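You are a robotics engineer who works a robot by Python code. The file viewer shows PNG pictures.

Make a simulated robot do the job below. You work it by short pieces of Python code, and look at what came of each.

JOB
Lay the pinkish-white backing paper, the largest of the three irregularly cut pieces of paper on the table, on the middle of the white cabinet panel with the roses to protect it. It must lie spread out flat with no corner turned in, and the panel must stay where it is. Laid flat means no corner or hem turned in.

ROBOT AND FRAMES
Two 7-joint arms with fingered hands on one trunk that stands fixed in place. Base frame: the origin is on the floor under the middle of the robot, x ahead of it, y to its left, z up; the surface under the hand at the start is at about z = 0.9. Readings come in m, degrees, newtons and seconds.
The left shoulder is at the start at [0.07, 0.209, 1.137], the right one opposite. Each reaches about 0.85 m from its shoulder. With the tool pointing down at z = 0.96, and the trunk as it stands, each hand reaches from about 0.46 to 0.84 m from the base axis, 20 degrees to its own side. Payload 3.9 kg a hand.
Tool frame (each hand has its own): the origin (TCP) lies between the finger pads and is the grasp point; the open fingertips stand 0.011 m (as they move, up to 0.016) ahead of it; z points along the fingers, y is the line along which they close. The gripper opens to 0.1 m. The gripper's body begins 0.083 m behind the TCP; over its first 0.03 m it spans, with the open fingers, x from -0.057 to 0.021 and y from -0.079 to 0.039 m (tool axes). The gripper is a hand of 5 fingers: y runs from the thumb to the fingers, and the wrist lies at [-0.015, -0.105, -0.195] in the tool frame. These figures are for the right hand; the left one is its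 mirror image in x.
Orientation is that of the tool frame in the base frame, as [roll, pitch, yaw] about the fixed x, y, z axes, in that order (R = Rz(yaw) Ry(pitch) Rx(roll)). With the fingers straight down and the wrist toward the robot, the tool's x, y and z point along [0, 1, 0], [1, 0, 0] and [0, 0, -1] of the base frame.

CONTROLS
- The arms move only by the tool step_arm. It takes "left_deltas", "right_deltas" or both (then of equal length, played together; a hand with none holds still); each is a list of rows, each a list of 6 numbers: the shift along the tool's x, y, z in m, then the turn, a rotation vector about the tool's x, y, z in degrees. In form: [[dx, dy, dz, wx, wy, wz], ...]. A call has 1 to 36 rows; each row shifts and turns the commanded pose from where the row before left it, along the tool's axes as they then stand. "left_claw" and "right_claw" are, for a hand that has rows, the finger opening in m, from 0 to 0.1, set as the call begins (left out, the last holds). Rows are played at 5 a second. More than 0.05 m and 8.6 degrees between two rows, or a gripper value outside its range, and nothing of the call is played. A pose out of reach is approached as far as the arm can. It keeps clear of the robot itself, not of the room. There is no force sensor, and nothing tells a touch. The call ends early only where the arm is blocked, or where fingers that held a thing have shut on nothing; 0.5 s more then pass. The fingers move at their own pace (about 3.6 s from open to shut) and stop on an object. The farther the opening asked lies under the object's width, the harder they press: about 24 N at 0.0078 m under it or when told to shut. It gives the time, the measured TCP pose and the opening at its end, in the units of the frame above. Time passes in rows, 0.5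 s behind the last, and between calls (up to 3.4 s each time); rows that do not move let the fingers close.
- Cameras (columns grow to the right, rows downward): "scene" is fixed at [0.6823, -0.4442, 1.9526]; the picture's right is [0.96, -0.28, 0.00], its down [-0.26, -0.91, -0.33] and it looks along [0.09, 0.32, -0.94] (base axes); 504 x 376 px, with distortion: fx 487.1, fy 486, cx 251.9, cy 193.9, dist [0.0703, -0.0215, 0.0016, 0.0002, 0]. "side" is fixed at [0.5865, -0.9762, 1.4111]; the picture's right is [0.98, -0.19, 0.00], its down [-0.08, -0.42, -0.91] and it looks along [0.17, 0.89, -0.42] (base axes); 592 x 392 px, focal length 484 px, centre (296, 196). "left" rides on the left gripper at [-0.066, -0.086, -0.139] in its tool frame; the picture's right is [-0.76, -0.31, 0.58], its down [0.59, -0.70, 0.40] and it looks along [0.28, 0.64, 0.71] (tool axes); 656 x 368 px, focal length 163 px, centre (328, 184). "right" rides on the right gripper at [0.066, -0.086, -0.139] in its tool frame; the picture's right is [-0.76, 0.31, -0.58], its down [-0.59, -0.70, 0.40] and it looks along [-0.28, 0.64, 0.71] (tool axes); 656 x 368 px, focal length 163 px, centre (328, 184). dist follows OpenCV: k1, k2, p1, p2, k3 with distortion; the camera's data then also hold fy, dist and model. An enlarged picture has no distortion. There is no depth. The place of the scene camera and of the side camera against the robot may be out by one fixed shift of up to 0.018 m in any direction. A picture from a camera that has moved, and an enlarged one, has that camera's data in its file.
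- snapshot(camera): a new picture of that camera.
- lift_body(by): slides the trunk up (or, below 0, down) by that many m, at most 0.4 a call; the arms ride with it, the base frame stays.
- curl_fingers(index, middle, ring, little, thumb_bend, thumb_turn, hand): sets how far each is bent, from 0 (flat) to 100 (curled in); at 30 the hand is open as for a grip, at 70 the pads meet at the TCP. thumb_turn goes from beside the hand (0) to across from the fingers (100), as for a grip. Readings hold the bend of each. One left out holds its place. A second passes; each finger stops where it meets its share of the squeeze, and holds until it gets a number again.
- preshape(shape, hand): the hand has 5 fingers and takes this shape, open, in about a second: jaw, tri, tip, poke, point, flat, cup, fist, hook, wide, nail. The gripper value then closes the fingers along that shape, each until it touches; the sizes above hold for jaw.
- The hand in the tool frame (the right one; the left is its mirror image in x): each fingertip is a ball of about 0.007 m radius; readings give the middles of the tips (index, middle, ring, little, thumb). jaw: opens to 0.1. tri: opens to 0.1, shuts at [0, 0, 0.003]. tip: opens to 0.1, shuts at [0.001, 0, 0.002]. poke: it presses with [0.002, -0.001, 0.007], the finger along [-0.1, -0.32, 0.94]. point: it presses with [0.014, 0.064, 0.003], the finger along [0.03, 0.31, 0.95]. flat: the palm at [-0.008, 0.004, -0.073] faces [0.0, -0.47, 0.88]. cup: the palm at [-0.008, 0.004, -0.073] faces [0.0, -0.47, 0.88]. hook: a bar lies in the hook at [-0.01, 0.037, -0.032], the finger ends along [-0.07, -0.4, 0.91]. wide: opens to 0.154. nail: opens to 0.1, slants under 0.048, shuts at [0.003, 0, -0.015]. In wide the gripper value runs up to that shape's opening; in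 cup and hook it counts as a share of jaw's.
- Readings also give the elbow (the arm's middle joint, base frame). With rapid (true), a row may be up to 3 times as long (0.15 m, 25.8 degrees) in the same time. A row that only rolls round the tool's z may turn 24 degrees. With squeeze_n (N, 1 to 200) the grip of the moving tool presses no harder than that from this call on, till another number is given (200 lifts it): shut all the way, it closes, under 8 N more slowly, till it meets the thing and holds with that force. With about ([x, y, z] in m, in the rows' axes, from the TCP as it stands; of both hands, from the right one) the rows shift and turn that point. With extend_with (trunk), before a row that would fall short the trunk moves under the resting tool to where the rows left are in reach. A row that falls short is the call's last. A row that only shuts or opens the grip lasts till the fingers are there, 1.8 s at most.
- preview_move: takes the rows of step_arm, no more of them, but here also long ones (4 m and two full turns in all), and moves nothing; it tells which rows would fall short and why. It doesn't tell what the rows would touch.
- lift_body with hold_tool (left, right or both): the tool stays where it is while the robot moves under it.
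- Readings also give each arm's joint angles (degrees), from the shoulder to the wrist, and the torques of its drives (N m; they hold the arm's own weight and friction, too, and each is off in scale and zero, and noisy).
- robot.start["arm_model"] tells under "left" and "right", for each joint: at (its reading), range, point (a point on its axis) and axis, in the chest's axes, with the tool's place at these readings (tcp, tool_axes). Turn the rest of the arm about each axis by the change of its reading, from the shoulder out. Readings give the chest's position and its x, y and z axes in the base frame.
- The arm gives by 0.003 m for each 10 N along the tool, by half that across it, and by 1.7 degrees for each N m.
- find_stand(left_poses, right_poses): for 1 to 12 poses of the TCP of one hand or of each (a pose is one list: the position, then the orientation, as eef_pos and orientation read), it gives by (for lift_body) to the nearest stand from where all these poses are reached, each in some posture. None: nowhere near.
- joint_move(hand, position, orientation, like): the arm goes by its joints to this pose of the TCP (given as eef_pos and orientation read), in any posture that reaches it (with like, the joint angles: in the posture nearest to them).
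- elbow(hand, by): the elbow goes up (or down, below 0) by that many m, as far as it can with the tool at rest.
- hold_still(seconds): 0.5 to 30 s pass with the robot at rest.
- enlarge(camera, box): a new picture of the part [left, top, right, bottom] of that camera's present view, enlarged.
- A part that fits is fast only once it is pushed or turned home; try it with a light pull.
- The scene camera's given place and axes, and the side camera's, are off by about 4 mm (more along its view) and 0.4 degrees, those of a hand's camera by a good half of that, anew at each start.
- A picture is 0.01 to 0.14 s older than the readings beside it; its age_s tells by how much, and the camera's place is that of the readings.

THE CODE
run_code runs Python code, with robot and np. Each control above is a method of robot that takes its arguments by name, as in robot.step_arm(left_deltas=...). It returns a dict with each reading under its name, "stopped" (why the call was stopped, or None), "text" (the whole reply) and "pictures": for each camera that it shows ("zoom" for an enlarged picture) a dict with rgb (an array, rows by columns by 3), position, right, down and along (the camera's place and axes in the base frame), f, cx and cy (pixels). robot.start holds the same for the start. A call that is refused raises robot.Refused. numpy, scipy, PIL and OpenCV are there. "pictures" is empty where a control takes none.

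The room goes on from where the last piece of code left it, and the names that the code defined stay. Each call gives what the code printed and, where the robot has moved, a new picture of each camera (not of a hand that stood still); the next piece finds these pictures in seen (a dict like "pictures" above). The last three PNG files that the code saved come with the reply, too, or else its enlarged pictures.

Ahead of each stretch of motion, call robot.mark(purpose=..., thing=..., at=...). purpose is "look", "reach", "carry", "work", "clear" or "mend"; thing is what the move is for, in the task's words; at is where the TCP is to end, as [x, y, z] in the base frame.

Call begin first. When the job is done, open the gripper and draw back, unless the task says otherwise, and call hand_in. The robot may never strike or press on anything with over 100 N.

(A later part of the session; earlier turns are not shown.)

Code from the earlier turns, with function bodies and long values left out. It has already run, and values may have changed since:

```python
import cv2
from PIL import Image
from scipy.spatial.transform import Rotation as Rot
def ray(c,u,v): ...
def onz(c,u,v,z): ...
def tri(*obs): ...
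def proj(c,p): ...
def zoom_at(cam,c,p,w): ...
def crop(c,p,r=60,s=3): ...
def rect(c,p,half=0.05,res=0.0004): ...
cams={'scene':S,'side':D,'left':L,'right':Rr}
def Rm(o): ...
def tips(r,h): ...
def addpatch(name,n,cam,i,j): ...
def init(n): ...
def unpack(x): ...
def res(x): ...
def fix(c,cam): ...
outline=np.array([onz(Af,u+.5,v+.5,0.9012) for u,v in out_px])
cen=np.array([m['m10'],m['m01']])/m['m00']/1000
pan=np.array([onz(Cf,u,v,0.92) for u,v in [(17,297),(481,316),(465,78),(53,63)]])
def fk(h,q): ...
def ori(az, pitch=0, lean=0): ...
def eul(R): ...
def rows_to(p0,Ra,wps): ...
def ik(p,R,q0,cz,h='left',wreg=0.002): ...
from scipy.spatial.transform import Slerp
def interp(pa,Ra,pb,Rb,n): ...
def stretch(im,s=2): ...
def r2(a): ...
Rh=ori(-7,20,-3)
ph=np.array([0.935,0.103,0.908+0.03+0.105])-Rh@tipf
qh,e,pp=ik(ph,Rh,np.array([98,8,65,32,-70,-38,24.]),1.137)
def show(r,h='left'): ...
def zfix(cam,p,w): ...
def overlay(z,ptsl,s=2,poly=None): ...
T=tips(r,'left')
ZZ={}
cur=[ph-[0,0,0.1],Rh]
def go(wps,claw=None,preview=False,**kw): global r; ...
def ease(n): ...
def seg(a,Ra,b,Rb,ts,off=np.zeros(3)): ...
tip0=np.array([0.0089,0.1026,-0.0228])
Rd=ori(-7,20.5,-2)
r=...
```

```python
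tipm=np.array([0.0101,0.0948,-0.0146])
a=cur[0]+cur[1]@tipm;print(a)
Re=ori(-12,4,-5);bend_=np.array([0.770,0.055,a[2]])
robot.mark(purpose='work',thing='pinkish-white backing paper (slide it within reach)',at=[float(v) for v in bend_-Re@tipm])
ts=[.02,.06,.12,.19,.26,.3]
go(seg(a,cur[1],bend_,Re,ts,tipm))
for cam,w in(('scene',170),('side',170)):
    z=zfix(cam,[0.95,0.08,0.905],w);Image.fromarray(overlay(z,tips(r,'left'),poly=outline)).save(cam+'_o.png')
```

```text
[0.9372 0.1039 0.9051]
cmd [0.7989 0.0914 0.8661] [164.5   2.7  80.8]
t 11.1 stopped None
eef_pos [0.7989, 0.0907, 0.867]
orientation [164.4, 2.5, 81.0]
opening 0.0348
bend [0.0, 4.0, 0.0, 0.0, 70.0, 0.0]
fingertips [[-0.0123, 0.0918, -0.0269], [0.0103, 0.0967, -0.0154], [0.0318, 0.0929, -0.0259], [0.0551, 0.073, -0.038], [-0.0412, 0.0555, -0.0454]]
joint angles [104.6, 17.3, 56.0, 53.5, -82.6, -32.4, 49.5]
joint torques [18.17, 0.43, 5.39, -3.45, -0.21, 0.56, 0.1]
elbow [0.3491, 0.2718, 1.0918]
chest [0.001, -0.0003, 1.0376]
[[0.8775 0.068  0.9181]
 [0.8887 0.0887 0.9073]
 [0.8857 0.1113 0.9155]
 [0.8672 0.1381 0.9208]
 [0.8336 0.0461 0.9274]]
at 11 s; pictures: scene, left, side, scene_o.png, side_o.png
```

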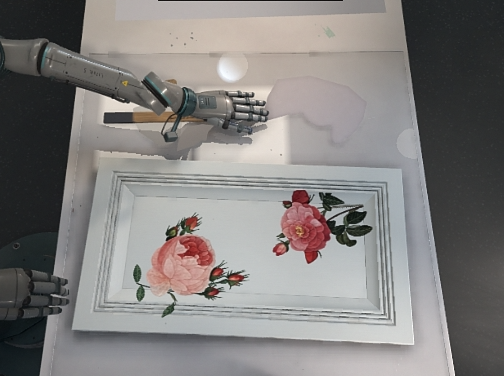

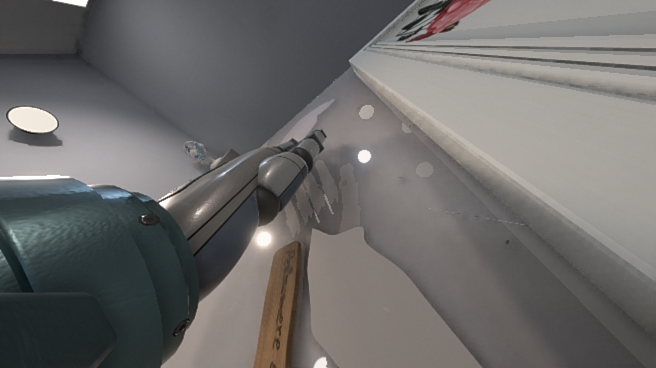

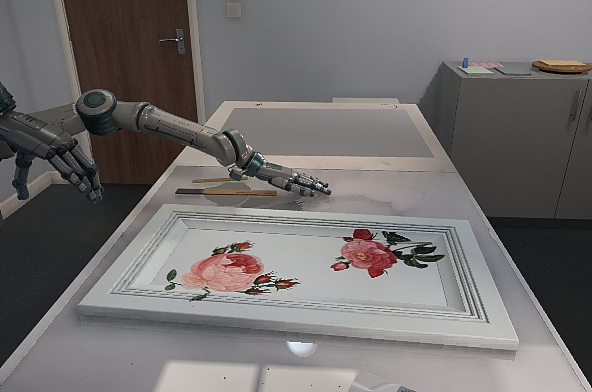

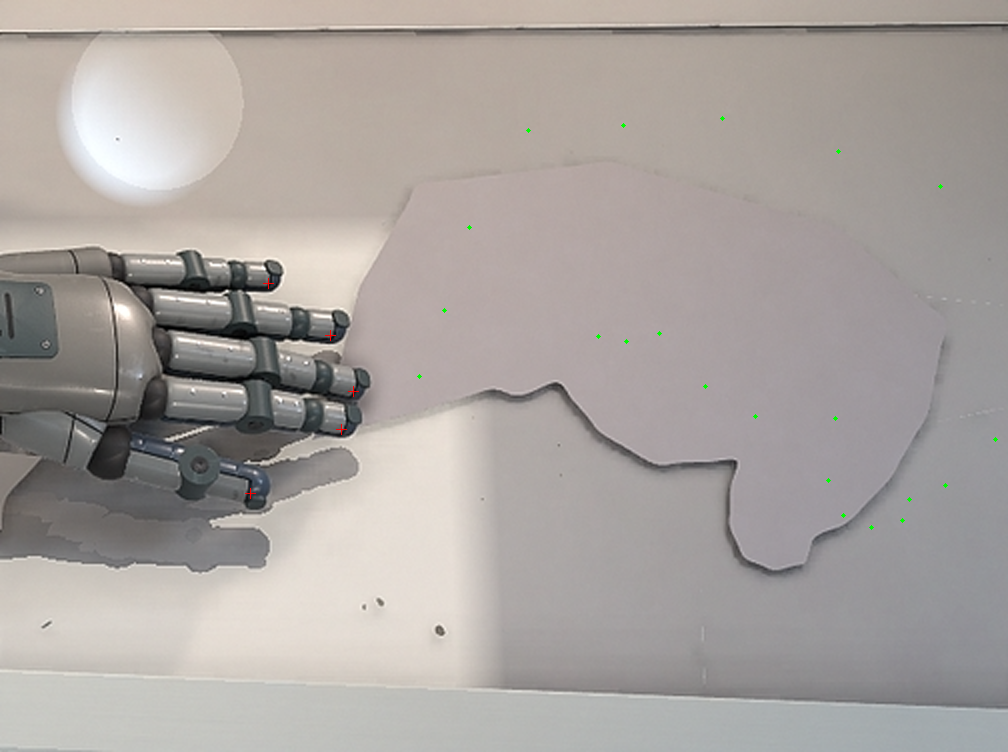

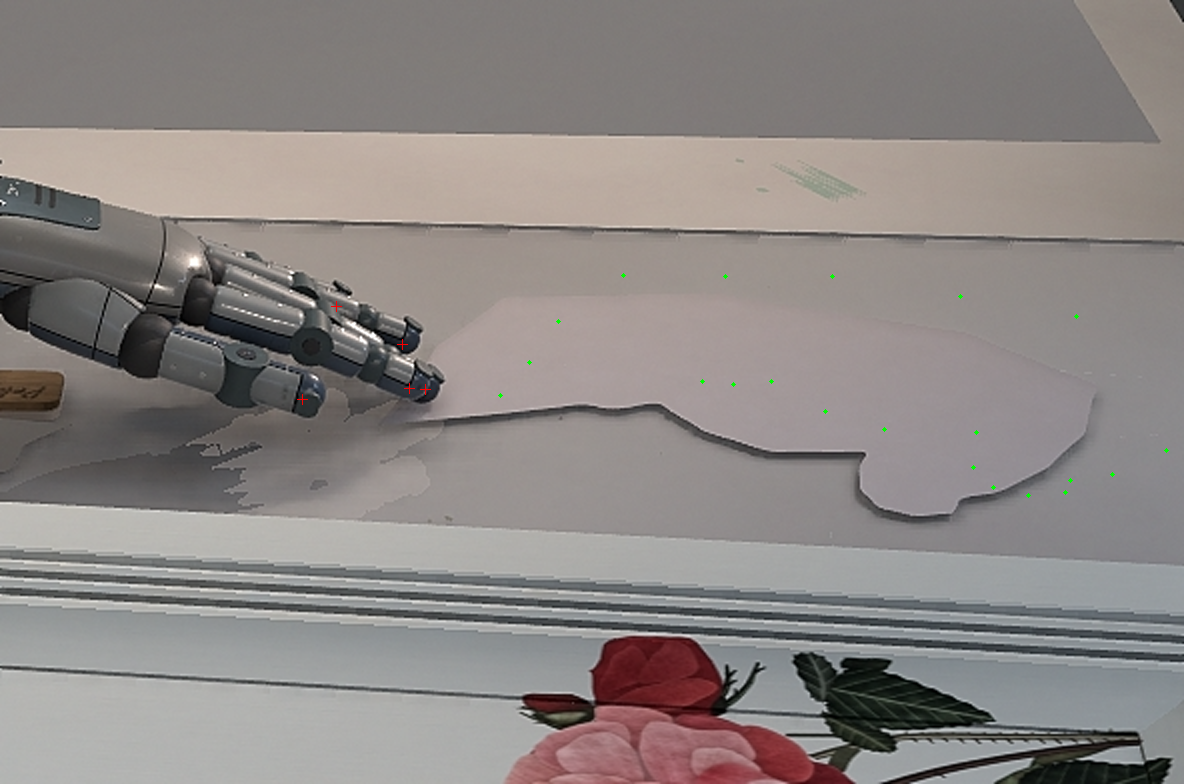

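```python
def fitpose(z,picks,zz=0.902,s=2):
    Pn=np.array([onz(z,u/s,v/s,zz)[:2] for u,v in picks.values()]);Po=outline[list(picks),:2]
    a=Po-Po.mean(0);b=Pn-Pn.mean(0);th=np.degrees(np.arctan2((a[:,0]*b[:,1]-a[:,1]*b[:,0]).sum(),(a*b).sum()))
    f=lambda X:(X-Po.mean(0))@r2(th).T+Pn.mean(0)
    print('rot',th,'centroid',f(cen),'corner',f(outline[0,:2]),'resid',np.abs(f(Po)-Pn).max());return th,f
z=zfix('scene',[0.95,0.08,0.905],170)
th,f=fitpose(z,{3:(414,186),8:(947,319),17:(736,461),20:(558,383),13:(808,562)})
print(f(np.array([0.938,0.1045])))
nrm=np.array([np.sin(np.radians(17.97)),np.cos(np.radians(17.97))])
for end in ([0.772,0.055],[0.778,0.065]):
  for rot in (2,6,12):
    o=(outline[:,:2]-[0.938,0.1045])@r2(rot).T+end
    print(end,rot,'panel gap',((o-pan[3,:2])@nrm).min().round(4),'small paper gap',-cv2.pointPolygonTest((o*1000).astype(np.float32),(761.,97.4),True))
```

```text
rot 3.7188110869618782 centroid [1.0159 0.0858] corner [0.8692 0.0735] resid 0.0018164490076546455
[0.8884 0.0881]
[0.772, 0.055] 2 panel gap -0.006 small paper gap 22.387617895218906
[0.772, 0.055] 6 panel gap 0.006 small paper gap 20.123878149938584
[0.772, 0.055] 12 panel gap 0.0246 small paper gap 16.47349037043483
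[0.778, 0.065] 2 panel gap 0.0054 small paper gap 22.646685680027165
[0.778, 0.065] 6 panel gap 0.0174 small paper gap 21.195611572987136
[0.778, 0.065] 12 panel gap 0.036 small paper gap 18.75319297815461
at 11 s; pictures: 120_zoom.png
```

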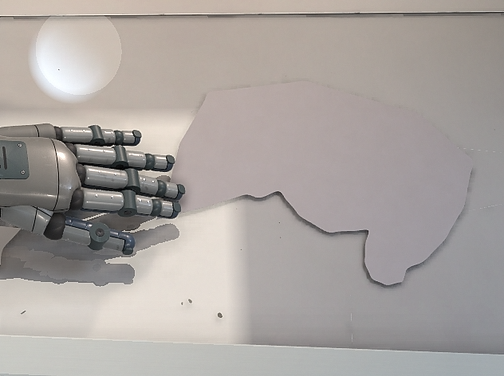

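```python
a=cur[0]+cur[1]@tipm
Re=ori(-8,2,-7);bend_=np.array([0.766,0.056,a[2]])
go(seg(a,cur[1],bend_,Re,ease(11),tipm))
for cam,w in(('scene',170),('side',190)):
    z=zfix(cam,[0.87,0.06,0.905],w);ZZ[cam]=z;Image.fromarray(overlay(z,tips(r,'left'))).save(cam+'_o.png')
```

```text
cmd [0.671  0.0574 0.8885] [178.    7.   81.8]
t 13.6 stopped None
eef_pos [0.6703, 0.0551, 0.8894]
orientation [177.7, 7.2, 81.9]
opening 0.0348
bend [0.0, 5.0, 0.0, 0.0, 70.0, 0.0]
fingertips [[-0.0123, 0.0918, -0.0269], [0.0103, 0.0967, -0.0154], [0.0318, 0.0929, -0.0259], [0.0551, 0.073, -0.038], [-0.0412, 0.0555, -0.0454]]
joint angles [119.9, 27.2, 54.1, 83.9, -74.7, -47.3, 66.1]
joint torques [14.82, 0.29, 7.19, -3.94, -0.14, 0.25, 0.0]
elbow [0.3086, 0.3208, 1.1567]
chest [0.001, -0.0003, 1.037]
[[0.7589 0.034  0.9213]
 [0.7671 0.0541 0.9072]
 [0.7661 0.0771 0.9148]
 [0.7494 0.1042 0.9231]
 [0.7185 0.013  0.9418]]
at 14 s; pictures: scene, left, side, scene_o.png, side_o.png
```

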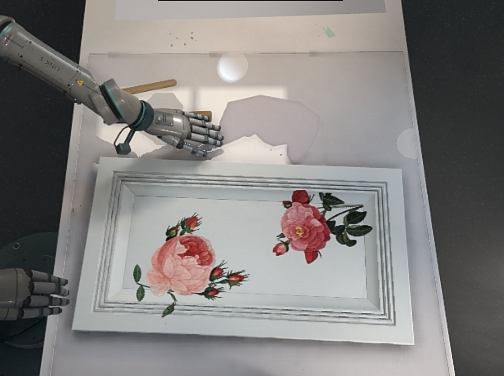

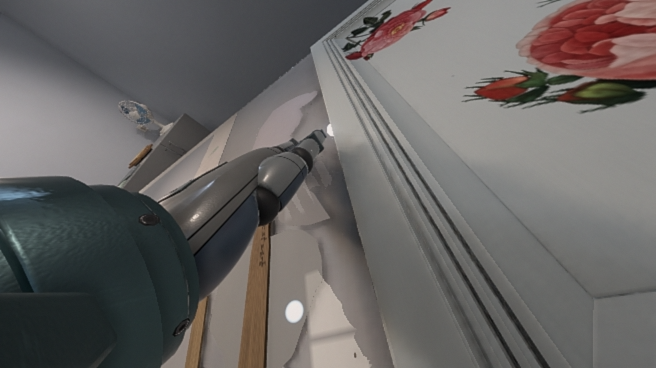

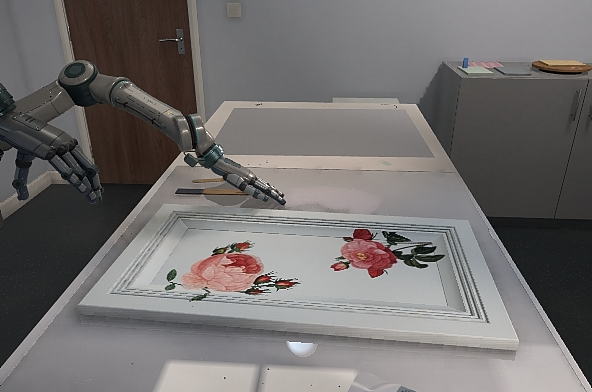

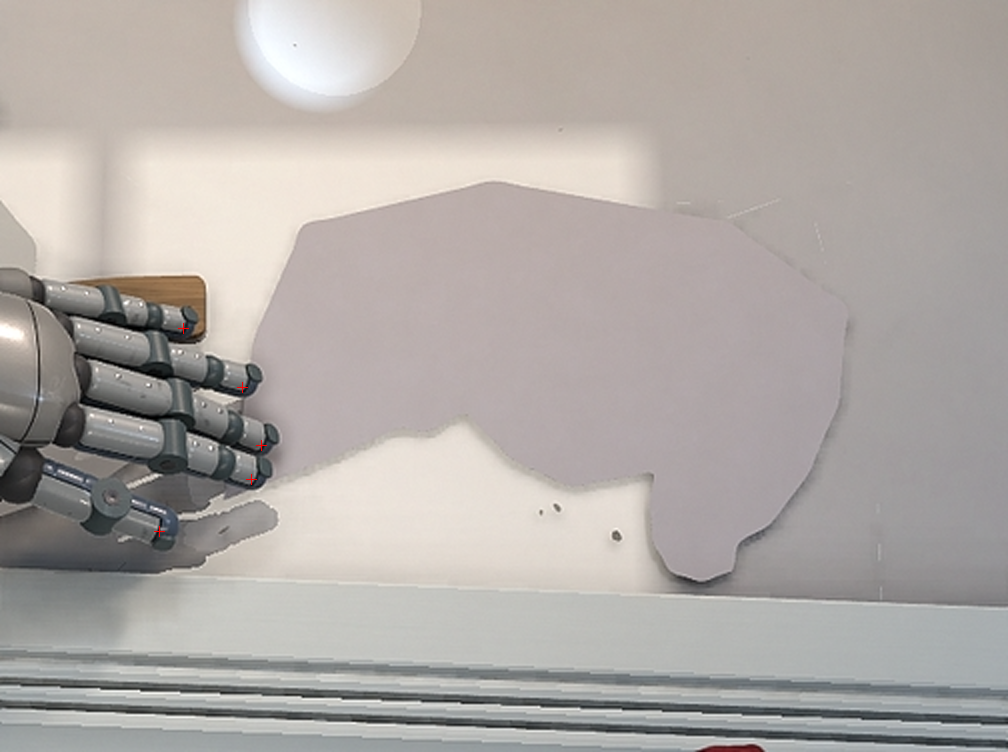

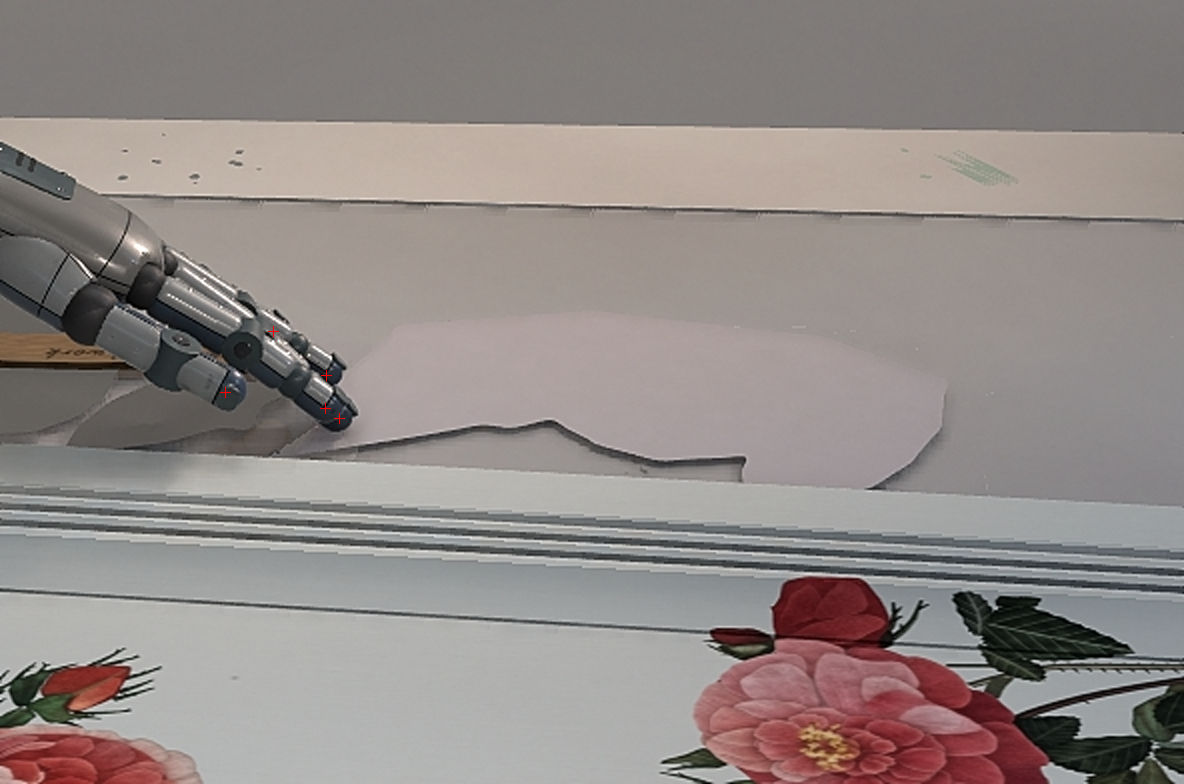

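```python
th,f=fitpose(ZZ['scene'],{3:(302,226),8:(848,312),17:(654,475),20:(466,420),13:(735,570)})
o1=np.c_[f(outline[:,:2]),np.full(len(outline),0.902)]
def inside(o,p): return cv2.pointPolygonTest((o[:,:2]*1000).astype(np.float32),(float(p[0]*1000),float(p[1]*1000)),True)
Rp=ori(-48,0,34);pc=np.array([0.814,0.086,0.955])
print('margins',inside(o1,pc+Rp[:,1]*.034),inside(o1,pc-Rp[:,1]*.034))
wps=[(cur[0]+[0,0,d],cur[1]) for d in(0.005,0.015,0.03)]
s_=seg(wps[-1][0],cur[1],pc,Rp,ease(11))
for k,(p,R) in enumerate(s_):
    p=p.copy();p[2]=wps[2][0][2]+(pc[2]-wps[2][0][2])*min(1,(k+1)/3);wps.append((p,R))
robot.mark(purpose='reach',thing='pinkish-white backing paper',at=[0.814,0.086,0.91])
if go(wps):
    r=robot.preshape(shape='tip',hand='left');show(r)
    for cam,w in(('scene',170),('side',190)):
        z=zfix(cam,[0.85,0.06,0.92],w);ZZ[cam]=z;Image.fromarray(overlay(z,tips(r,'left'),poly=o1)).save(cam+'_o.png')
```

```text
rot 10.33982710688171 centroid [0.8929 0.0653] corner [0.7486 0.0362] resid 0.0016145093565707036
margins 15.882596668580504 7.385061909436792
cmd [0.814 0.086 0.955] [180. -34.  42.]
t 16.8 stopped None
eef_pos [0.8157, 0.0858, 0.9547]
orientation [179.6, -33.8, 42.4]
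opening 0.0348
bend [0.0, 6.0, 0.0, 0.0, 70.0, 0.0]
fingertips [[-0.0123, 0.0918, -0.0269], [0.0114, 0.0937, -0.0133], [0.0318, 0.0929, -0.0259], [0.0551, 0.073, -0.038], [-0.0412, 0.0555, -0.0454]]
joint angles [104.1, 5.6, 69.3, 31.1, -65.3, -52.6, -16.9]
joint torques [19.0, 0.47, 4.18, -2.73, -0.08, 0.88, 0.2]
elbow [0.3539, 0.2102, 1.0993]
chest [0.0012, -0.0002, 1.037]
[[0.8586 0.0009 0.9707]
 [0.8801 0.0178 0.9726]
 [0.8868 0.0252 0.9945]
 [0.8827 0.0485 1.0174]
 [0.8088 0.0048 0.9698]]
t 17.7 stopped None
eef_pos [0.8156, 0.0855, 0.9547]
orientation [179.6, -33.8, 42.5]
opening 0.1003
bend [29.0, 86.0, 91.0, 91.0, 14.0, 83.0]
fingertips [[-0.0013, 0.0568, -0.0012], [0.0108, -0.0075, -0.0247], [0.0244, -0.0158, -0.0359], [0.0348, -0.0127, -0.0417], [-0.0083, -0.0507, 0.0052]]
joint angles [104.2, 5.6, 69.2, 31.3, -65.4, -52.5, -16.7]
joint torques [19.39, 0.79, 4.31, -2.9, -0.14, 0.62, 0.06]
elbow [0.3539, 0.2102, 1.0993]
chest [0.0012, -0.0002, 1.037]
[[0.8525 0.0423 0.9553]
 [0.8069 0.088  0.9812]
 [0.805  0.0976 0.998 ]
 [0.8111 0.099  1.0086]
 [0.7786 0.1203 0.9455]]
at 18 s; pictures: scene, left, side, scene_o.png, side_o.png
```

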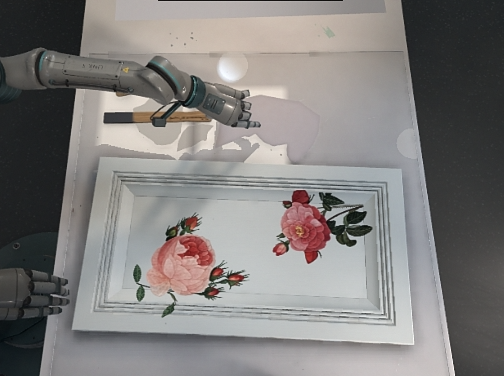

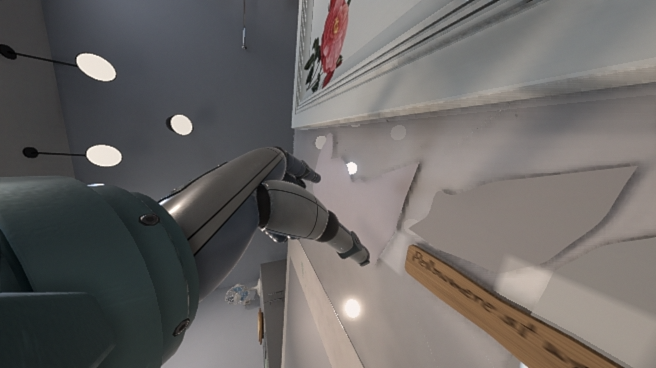

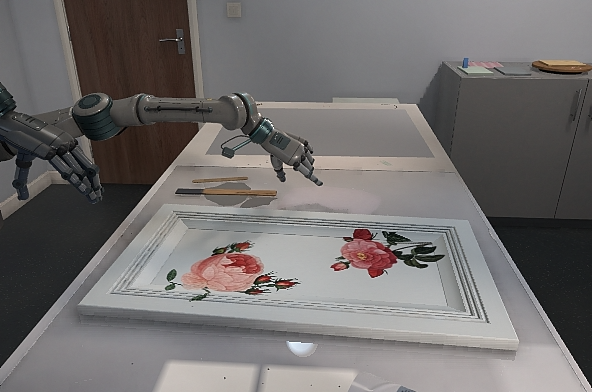

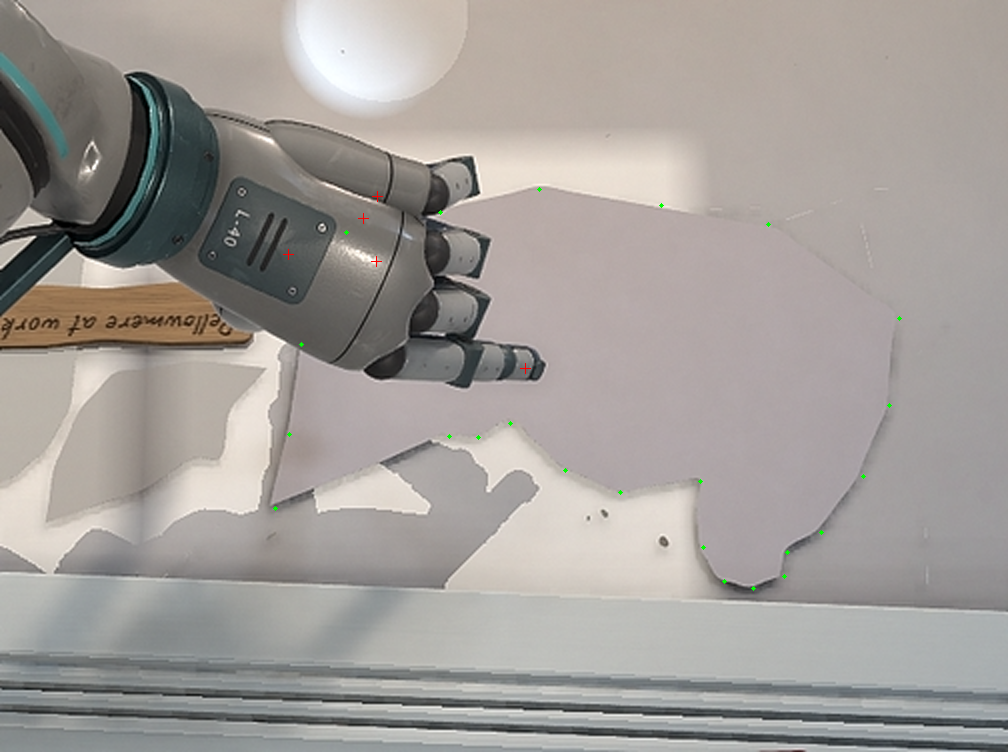

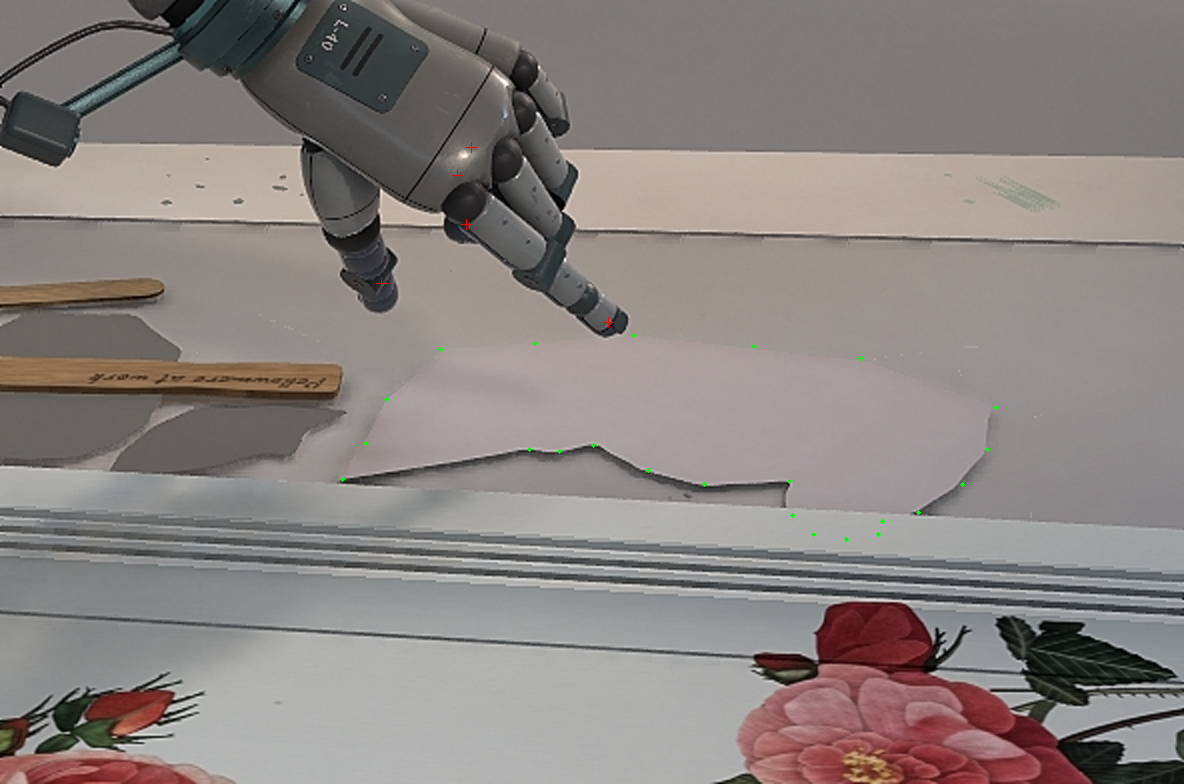

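```python
go(seg(cur[0],cur[1],[0.8135,0.0845,0.923],Rp,ease(9)),claw=0.052,squeeze_n=200)
T=tips(r,'left');print('margins',inside(o1,T[0]),inside(o1,T[4]))
def look(p,ws=(150,150,200),poly=None):
    for cam,w in zip(('scene','side','left'),ws):
        if not w: continue
        if cam=='left':
            c=robot.snapshot(camera='left')['pictures']['left'];z=zoom_at('left',c,p,w)
        else: z=zfix(cam,p,w)
        ZZ[cam]=z;Image.fromarray(overlay(z,tips(r,'left')[[0,4]],poly=poly)).save(cam+'_o.png')
look([0.815,0.085,0.91],(0,110,170),o1)
```

```text
cmd [0.8135 0.0845 0.923 ] [180. -34.  42.]
t 19.8 stopped None
eef_pos [0.8141, 0.0842, 0.9219]
orientation [179.6, -33.8, 42.5]
opening 0.0565
bend [47.0, 91.0, 94.0, 96.0, 49.0, 100.0]
fingertips [[-0.0006, 0.0331, 0.0043], [0.0088, -0.0115, -0.0314], [0.0236, -0.0172, -0.0415], [0.0331, -0.0161, -0.048], [-0.0005, -0.034, 0.0035]]
joint angles [103.0, 7.2, 66.1, 35.6, -67.6, -48.1, -14.1]
joint torques [18.94, 1.05, 4.53, -3.32, -0.15, 0.69, 0.12]
elbow [0.3542, 0.218, 1.0915]
chest [0.0012, -0.0002, 1.037]
[[0.8378 0.061  0.9182]
 [0.7987 0.086  0.9528]
 [0.7998 0.0948 0.9694]
 [0.8036 0.0969 0.9801]
 [0.7924 0.1104 0.9185]]
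margins 15.928409758384564 8.817725774968975
at 20 s; pictures: scene, left, side, side_o.png, left_o.png
```

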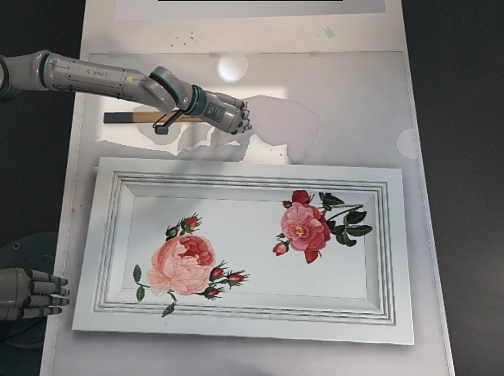

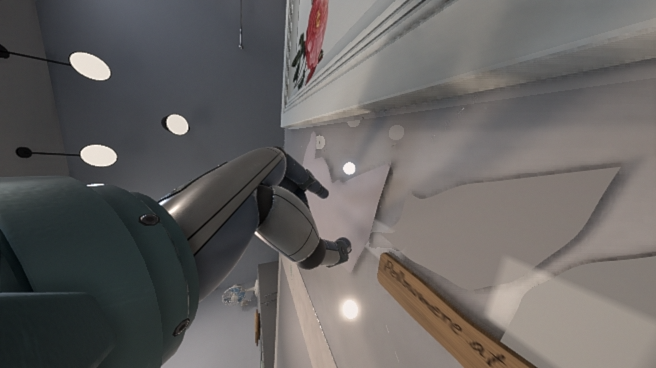

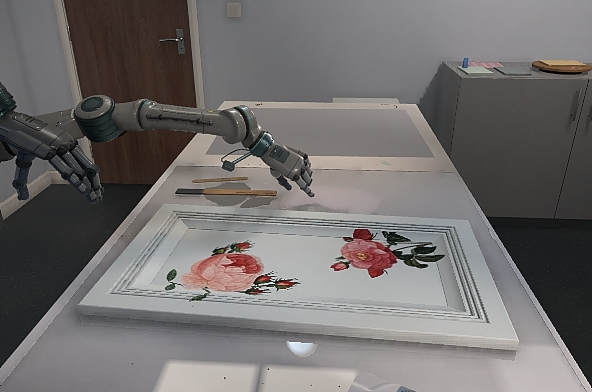

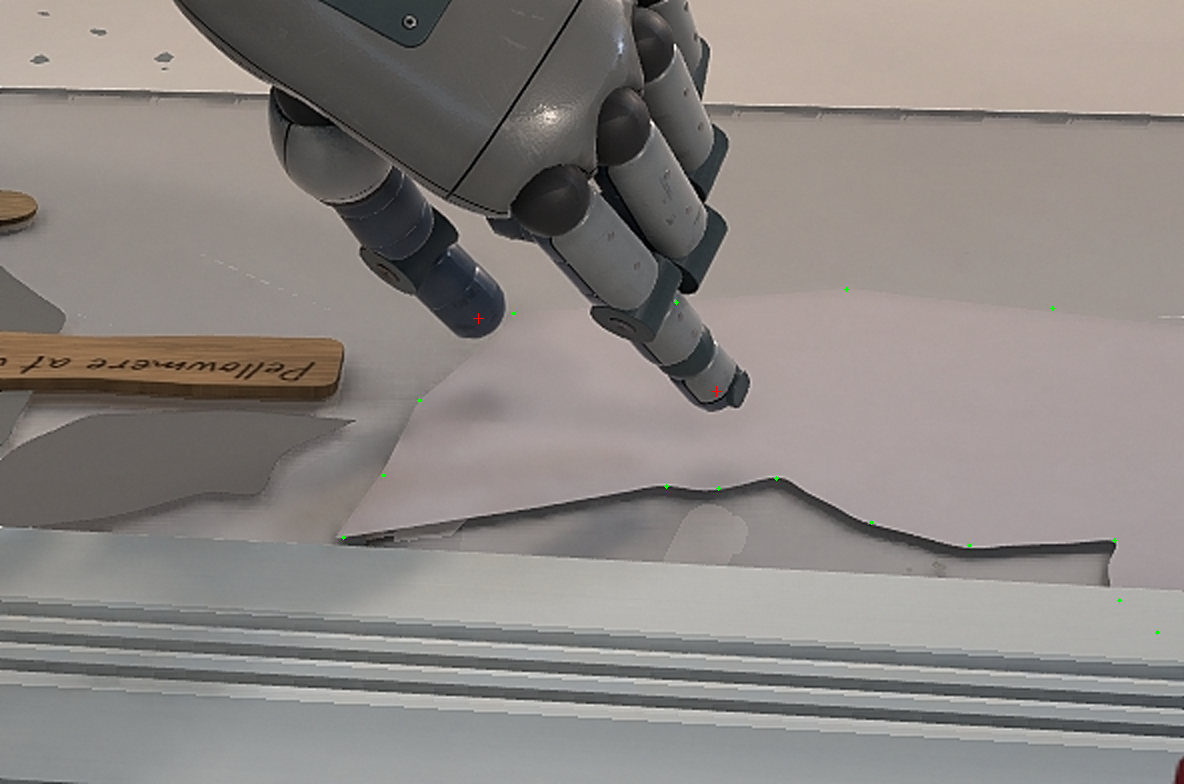

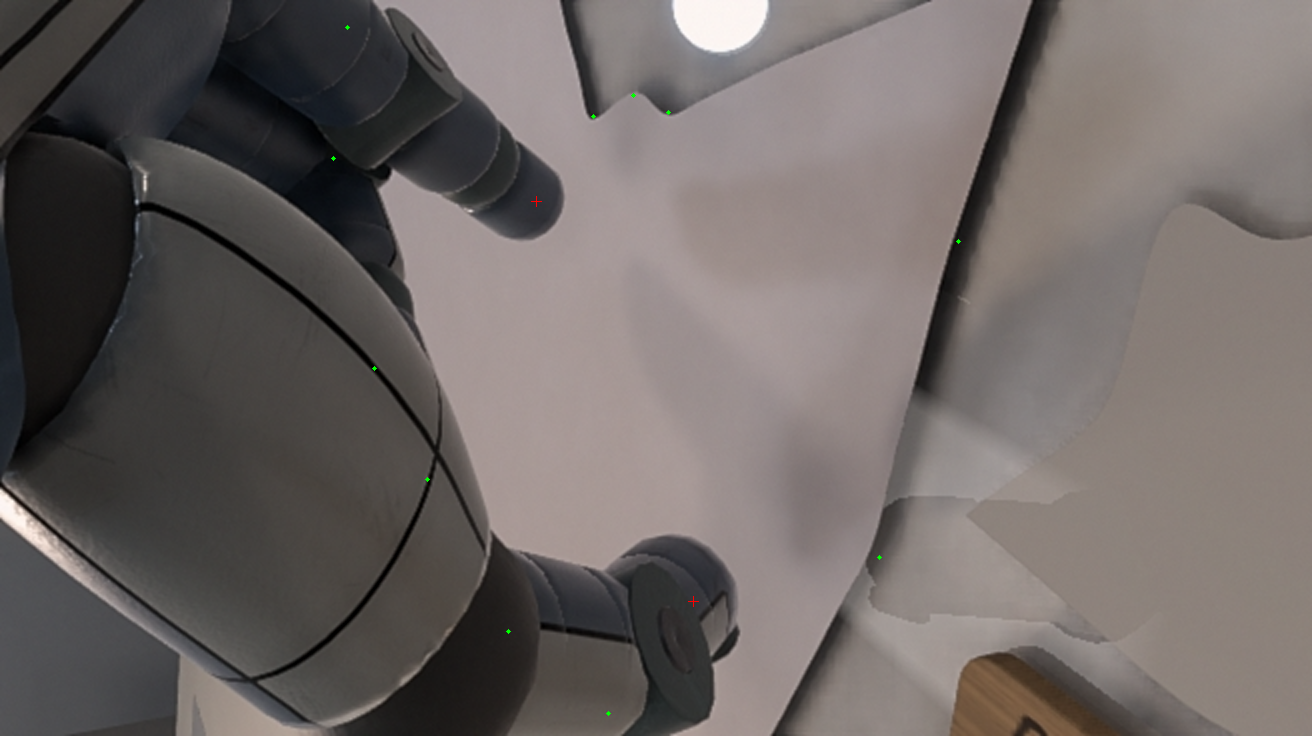

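```python
Rp=ori(-48,-1,34)
go(seg(cur[0],cur[1],[0.8155,0.083,0.9085],Rp,ease(4)))
look([0.815,0.085,0.91],(0,0,170),o1);Image.open('left_o.png').save('touch.png')
go(seg(cur[0],cur[1],[0.8155,0.083,0.907],Rp,np.arange(1,11)/10),claw=0.0)
look([0.815,0.085,0.91],(0,130,170),o1)
```

```text
cmd [0.8155 0.083  0.9085] [-178.8  -34.    41.3]
t 21.1 stopped None
eef_pos [0.8159, 0.083, 0.9101]
orientation [-178.7, -34.2, 41.2]
opening 0.0554
bend [48.0, 91.0, 94.0, 96.0, 49.0, 100.0]
fingertips [[0.0, 0.0317, 0.0042], [0.0096, -0.0123, -0.0324], [0.0236, -0.0172, -0.0415], [0.0329, -0.0167, -0.0492], [0.001, -0.0314, 0.0021]]
joint angles [101.0, 4.7, 66.5, 31.1, -66.5, -48.8, -17.2]
joint torques [16.93, 0.5, 3.41, -2.81, -0.07, 0.34, 0.07]
elbow [0.3572, 0.2037, 1.0801]
chest [0.0006, -0.0001, 1.037]
[[0.8388 0.061  0.906 ]
 [0.8004 0.0848 0.9425]
 [0.8022 0.0926 0.958 ]
 [0.8051 0.0943 0.9696]
 [0.7964 0.1077 0.9095]]
cmd [0.8155 0.083  0.907 ] [-178.8  -34.    41.3]
t 25.7 stopped stopped in row 3 (left hand): the held thing left the tool; the commanded pose is now the measured one
eef_pos [0.8157, 0.0829, 0.9091]
orientation [-178.6, -34.2, 41.0]
opening 0.0
bend [74.0, 96.0, 97.0, 100.0, 65.0, 100.0]
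fingertips [[-0.0029, -0.0009, -0.0013], [0.008, -0.0147, -0.0398], [0.0239, -0.0185, -0.0451], [0.0306, -0.0178, -0.0552], [-0.0001, -0.0098, -0.0008]]
joint angles [101.0, 4.9, 66.3, 31.6, -66.6, -48.6, -16.9]
joint torques [17.98, 0.89, 3.47, -2.55, -0.01, 0.5, 0.14]
elbow [0.3548, 0.2052, 1.079]
chest [0.0007, -0.0001, 1.037]
[[0.8128 0.0815 0.9086]
 [0.7947 0.0828 0.9468]
 [0.7999 0.0922 0.9602]
 [0.8004 0.0914 0.9723]
 [0.8088 0.0898 0.9099]]
at 26 s; pictures: scene, left, side, touch.png, side_o.png, left_o.png
```

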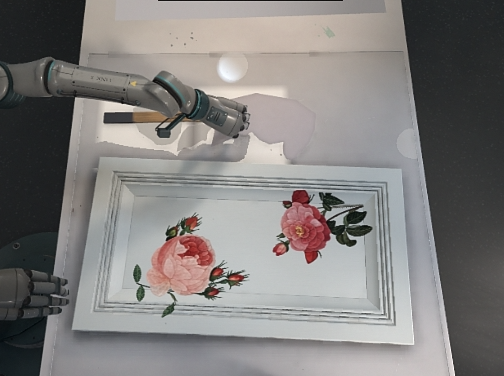

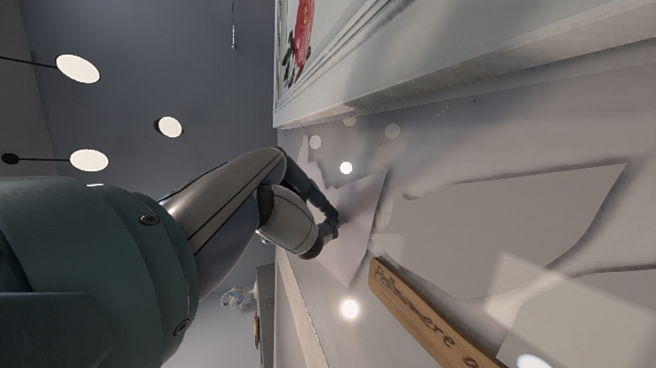

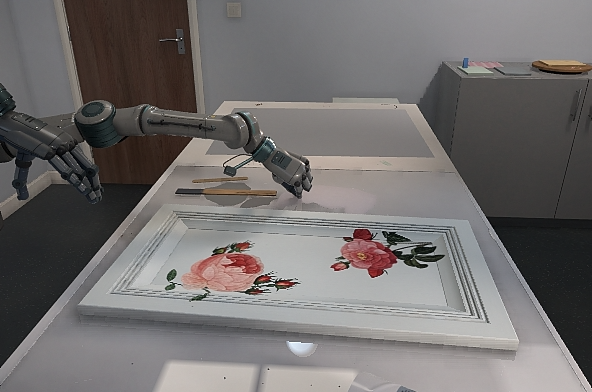

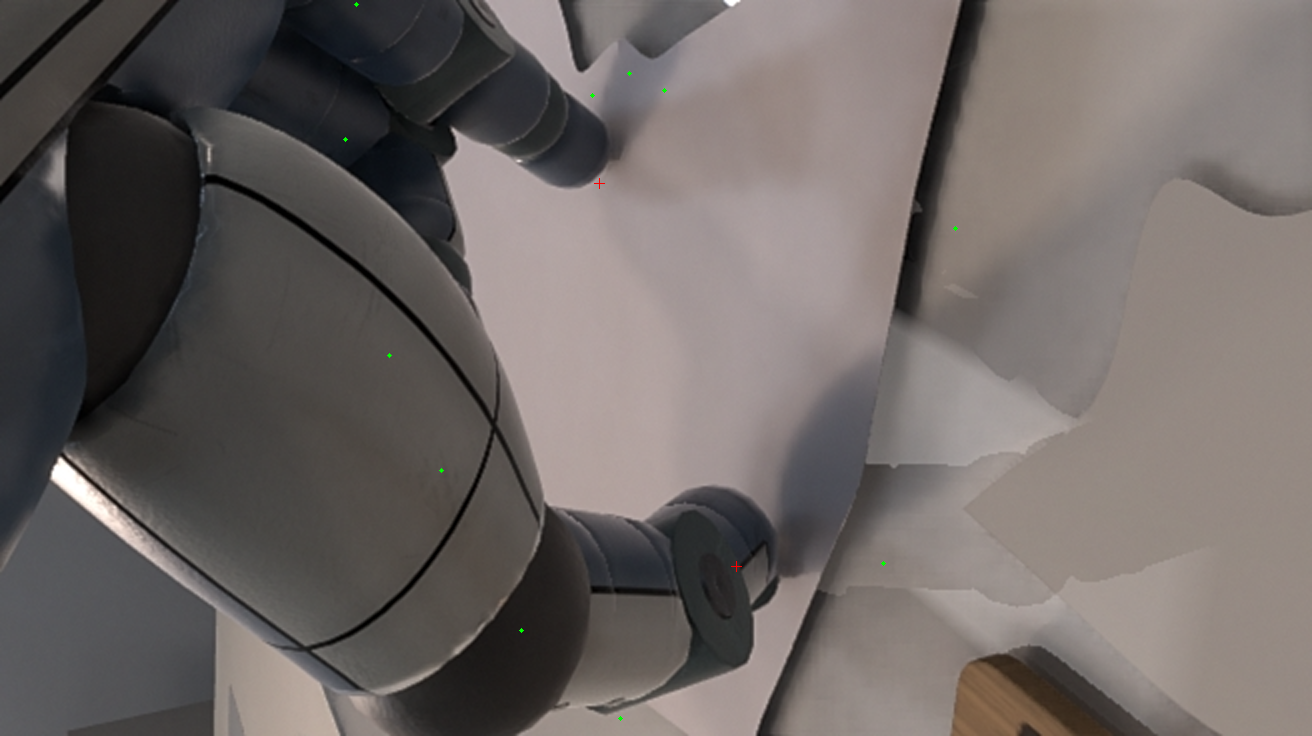

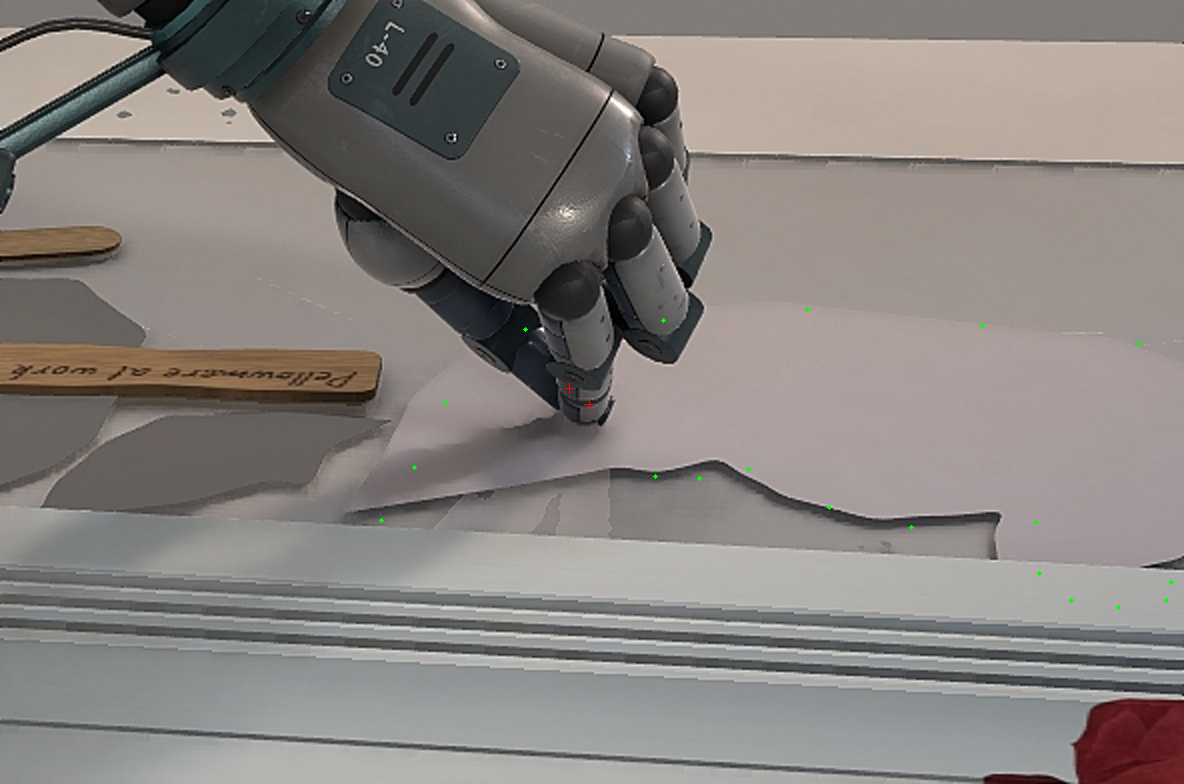

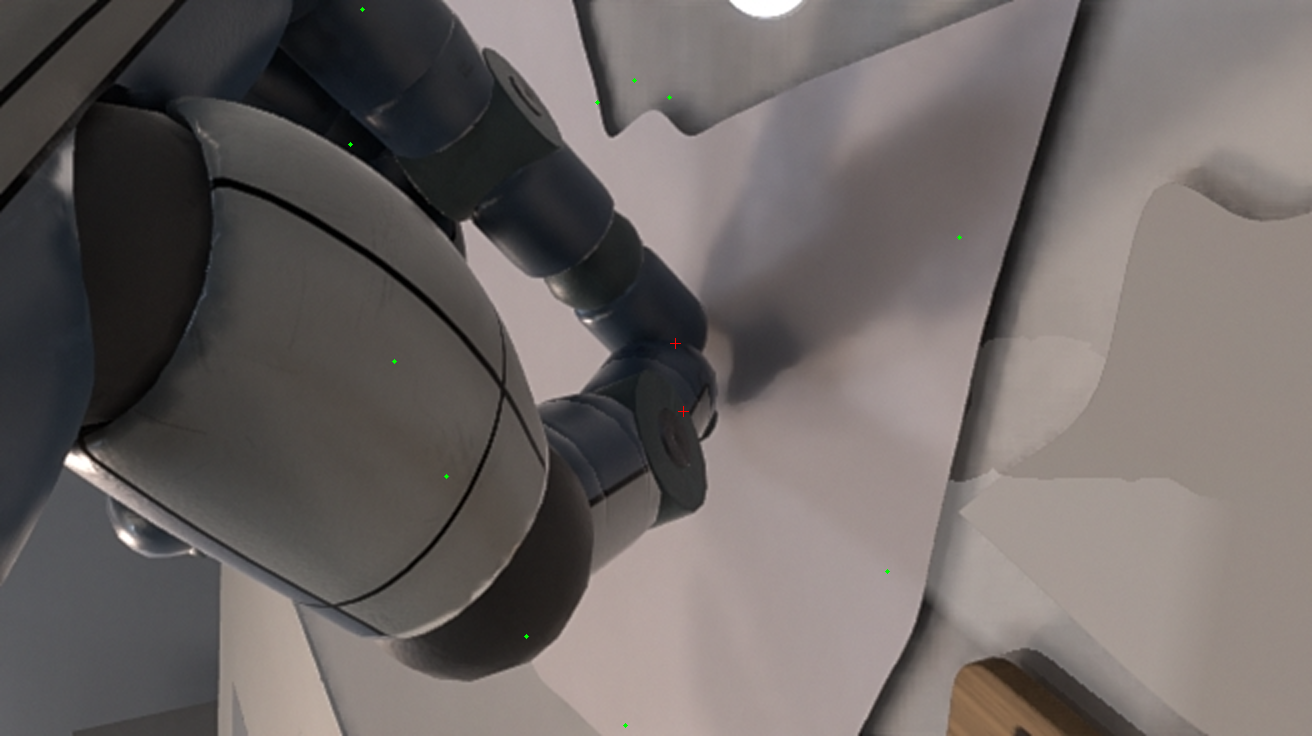

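```python
cur=[np.array(r['left_eef_pos']),Rm(r['left_orientation'])]
Rq=ori(32,0,-20);pq=np.array([0.797,0.079,0.94])
wps=[(cur[0]+[0,0,d],cur[1]) for d in(0.005,0.015)]
for k,(p,R) in enumerate(seg(wps[-1][0],cur[1],pq,Rq,ease(18))):
    p=p.copy();p[2]=wps[1][0][2]+(pq[2]-wps[1][0][2])*min(1,(k+1)/3);p[0]-=0.03*np.sin(np.pi*ease(18)[k]);wps.append((p,R))
robot.mark(purpose='mend',thing='pinkish-white backing paper (grip anew at its corner)',at=[0.797,0.079,0.907])
if go(wps):
    r=robot.curl_fingers(index=44,middle=0,ring=0,little=0,thumb_bend=30,hand='left');show(r)
    look([0.82,0.07,0.91],(170,190,260))
```

```text
cmd [0.797 0.079 0.94 ] [-180.   20.  122.]
t 30.2 stopped None
eef_pos [0.7963, 0.0807, 0.9404]
orientation [-179.9, 20.1, 121.8]
opening 0.0
bend [71.0, 92.0, 95.0, 97.0, 70.0, 100.0]
fingertips [[-0.001, 0.0049, 0.0007], [0.0094, -0.0127, -0.0331], [0.0229, -0.0168, -0.043], [0.0327, -0.0165, -0.051], [-0.0002, -0.0068, 0.003]]
joint angles [111.2, 4.1, 48.4, 37.2, -55.0, -60.2, 87.9]
joint torques [19.17, 0.33, 3.2, -5.34, -0.47, 0.38, 0.04]
elbow [0.3464, 0.2072, 1.1243]
chest [0.0011, -0.0002, 1.037]
[[0.8011 0.0823 0.9401]
 [0.7749 0.0912 0.9683]
 [0.763  0.1027 0.9729]
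 [0.7569 0.1131 0.9771]
 [0.7912 0.0761 0.9377]]
t 31.5 stopped None
eef_pos [0.7964, 0.0808, 0.9405]
orientation [-179.9, 20.1, 121.8]
opening 0.0817
bend [44.0, 71.0, 75.0, 81.0, 31.0, 100.0]
fingertips [[-0.0063, 0.0391, 0.004], [0.0104, 0.0146, -0.0064], [0.0255, 0.006, -0.0139], [0.0371, -0.0008, -0.0275], [0.0074, -0.0572, 0.002]]
joint angles [111.2, 4.1, 48.4, 37.2, -55.1, -60.2, 87.9]
joint torques [18.86, 1.13, 3.54, -5.52, -0.38, 0.42, 0.05]
elbow [0.3464, 0.2072, 1.1243]
chest [0.0012, -0.0002, 1.037]
[[0.8335 0.0952 0.9388]
 [0.8025 0.0987 0.9429]
 [0.7864 0.1084 0.9448]
 [0.7724 0.118  0.9536]
 [0.7445 0.056  0.9362]]
at 31 s; pictures: scene, left, side, scene_o.png, side_o.png, left_o.png
```

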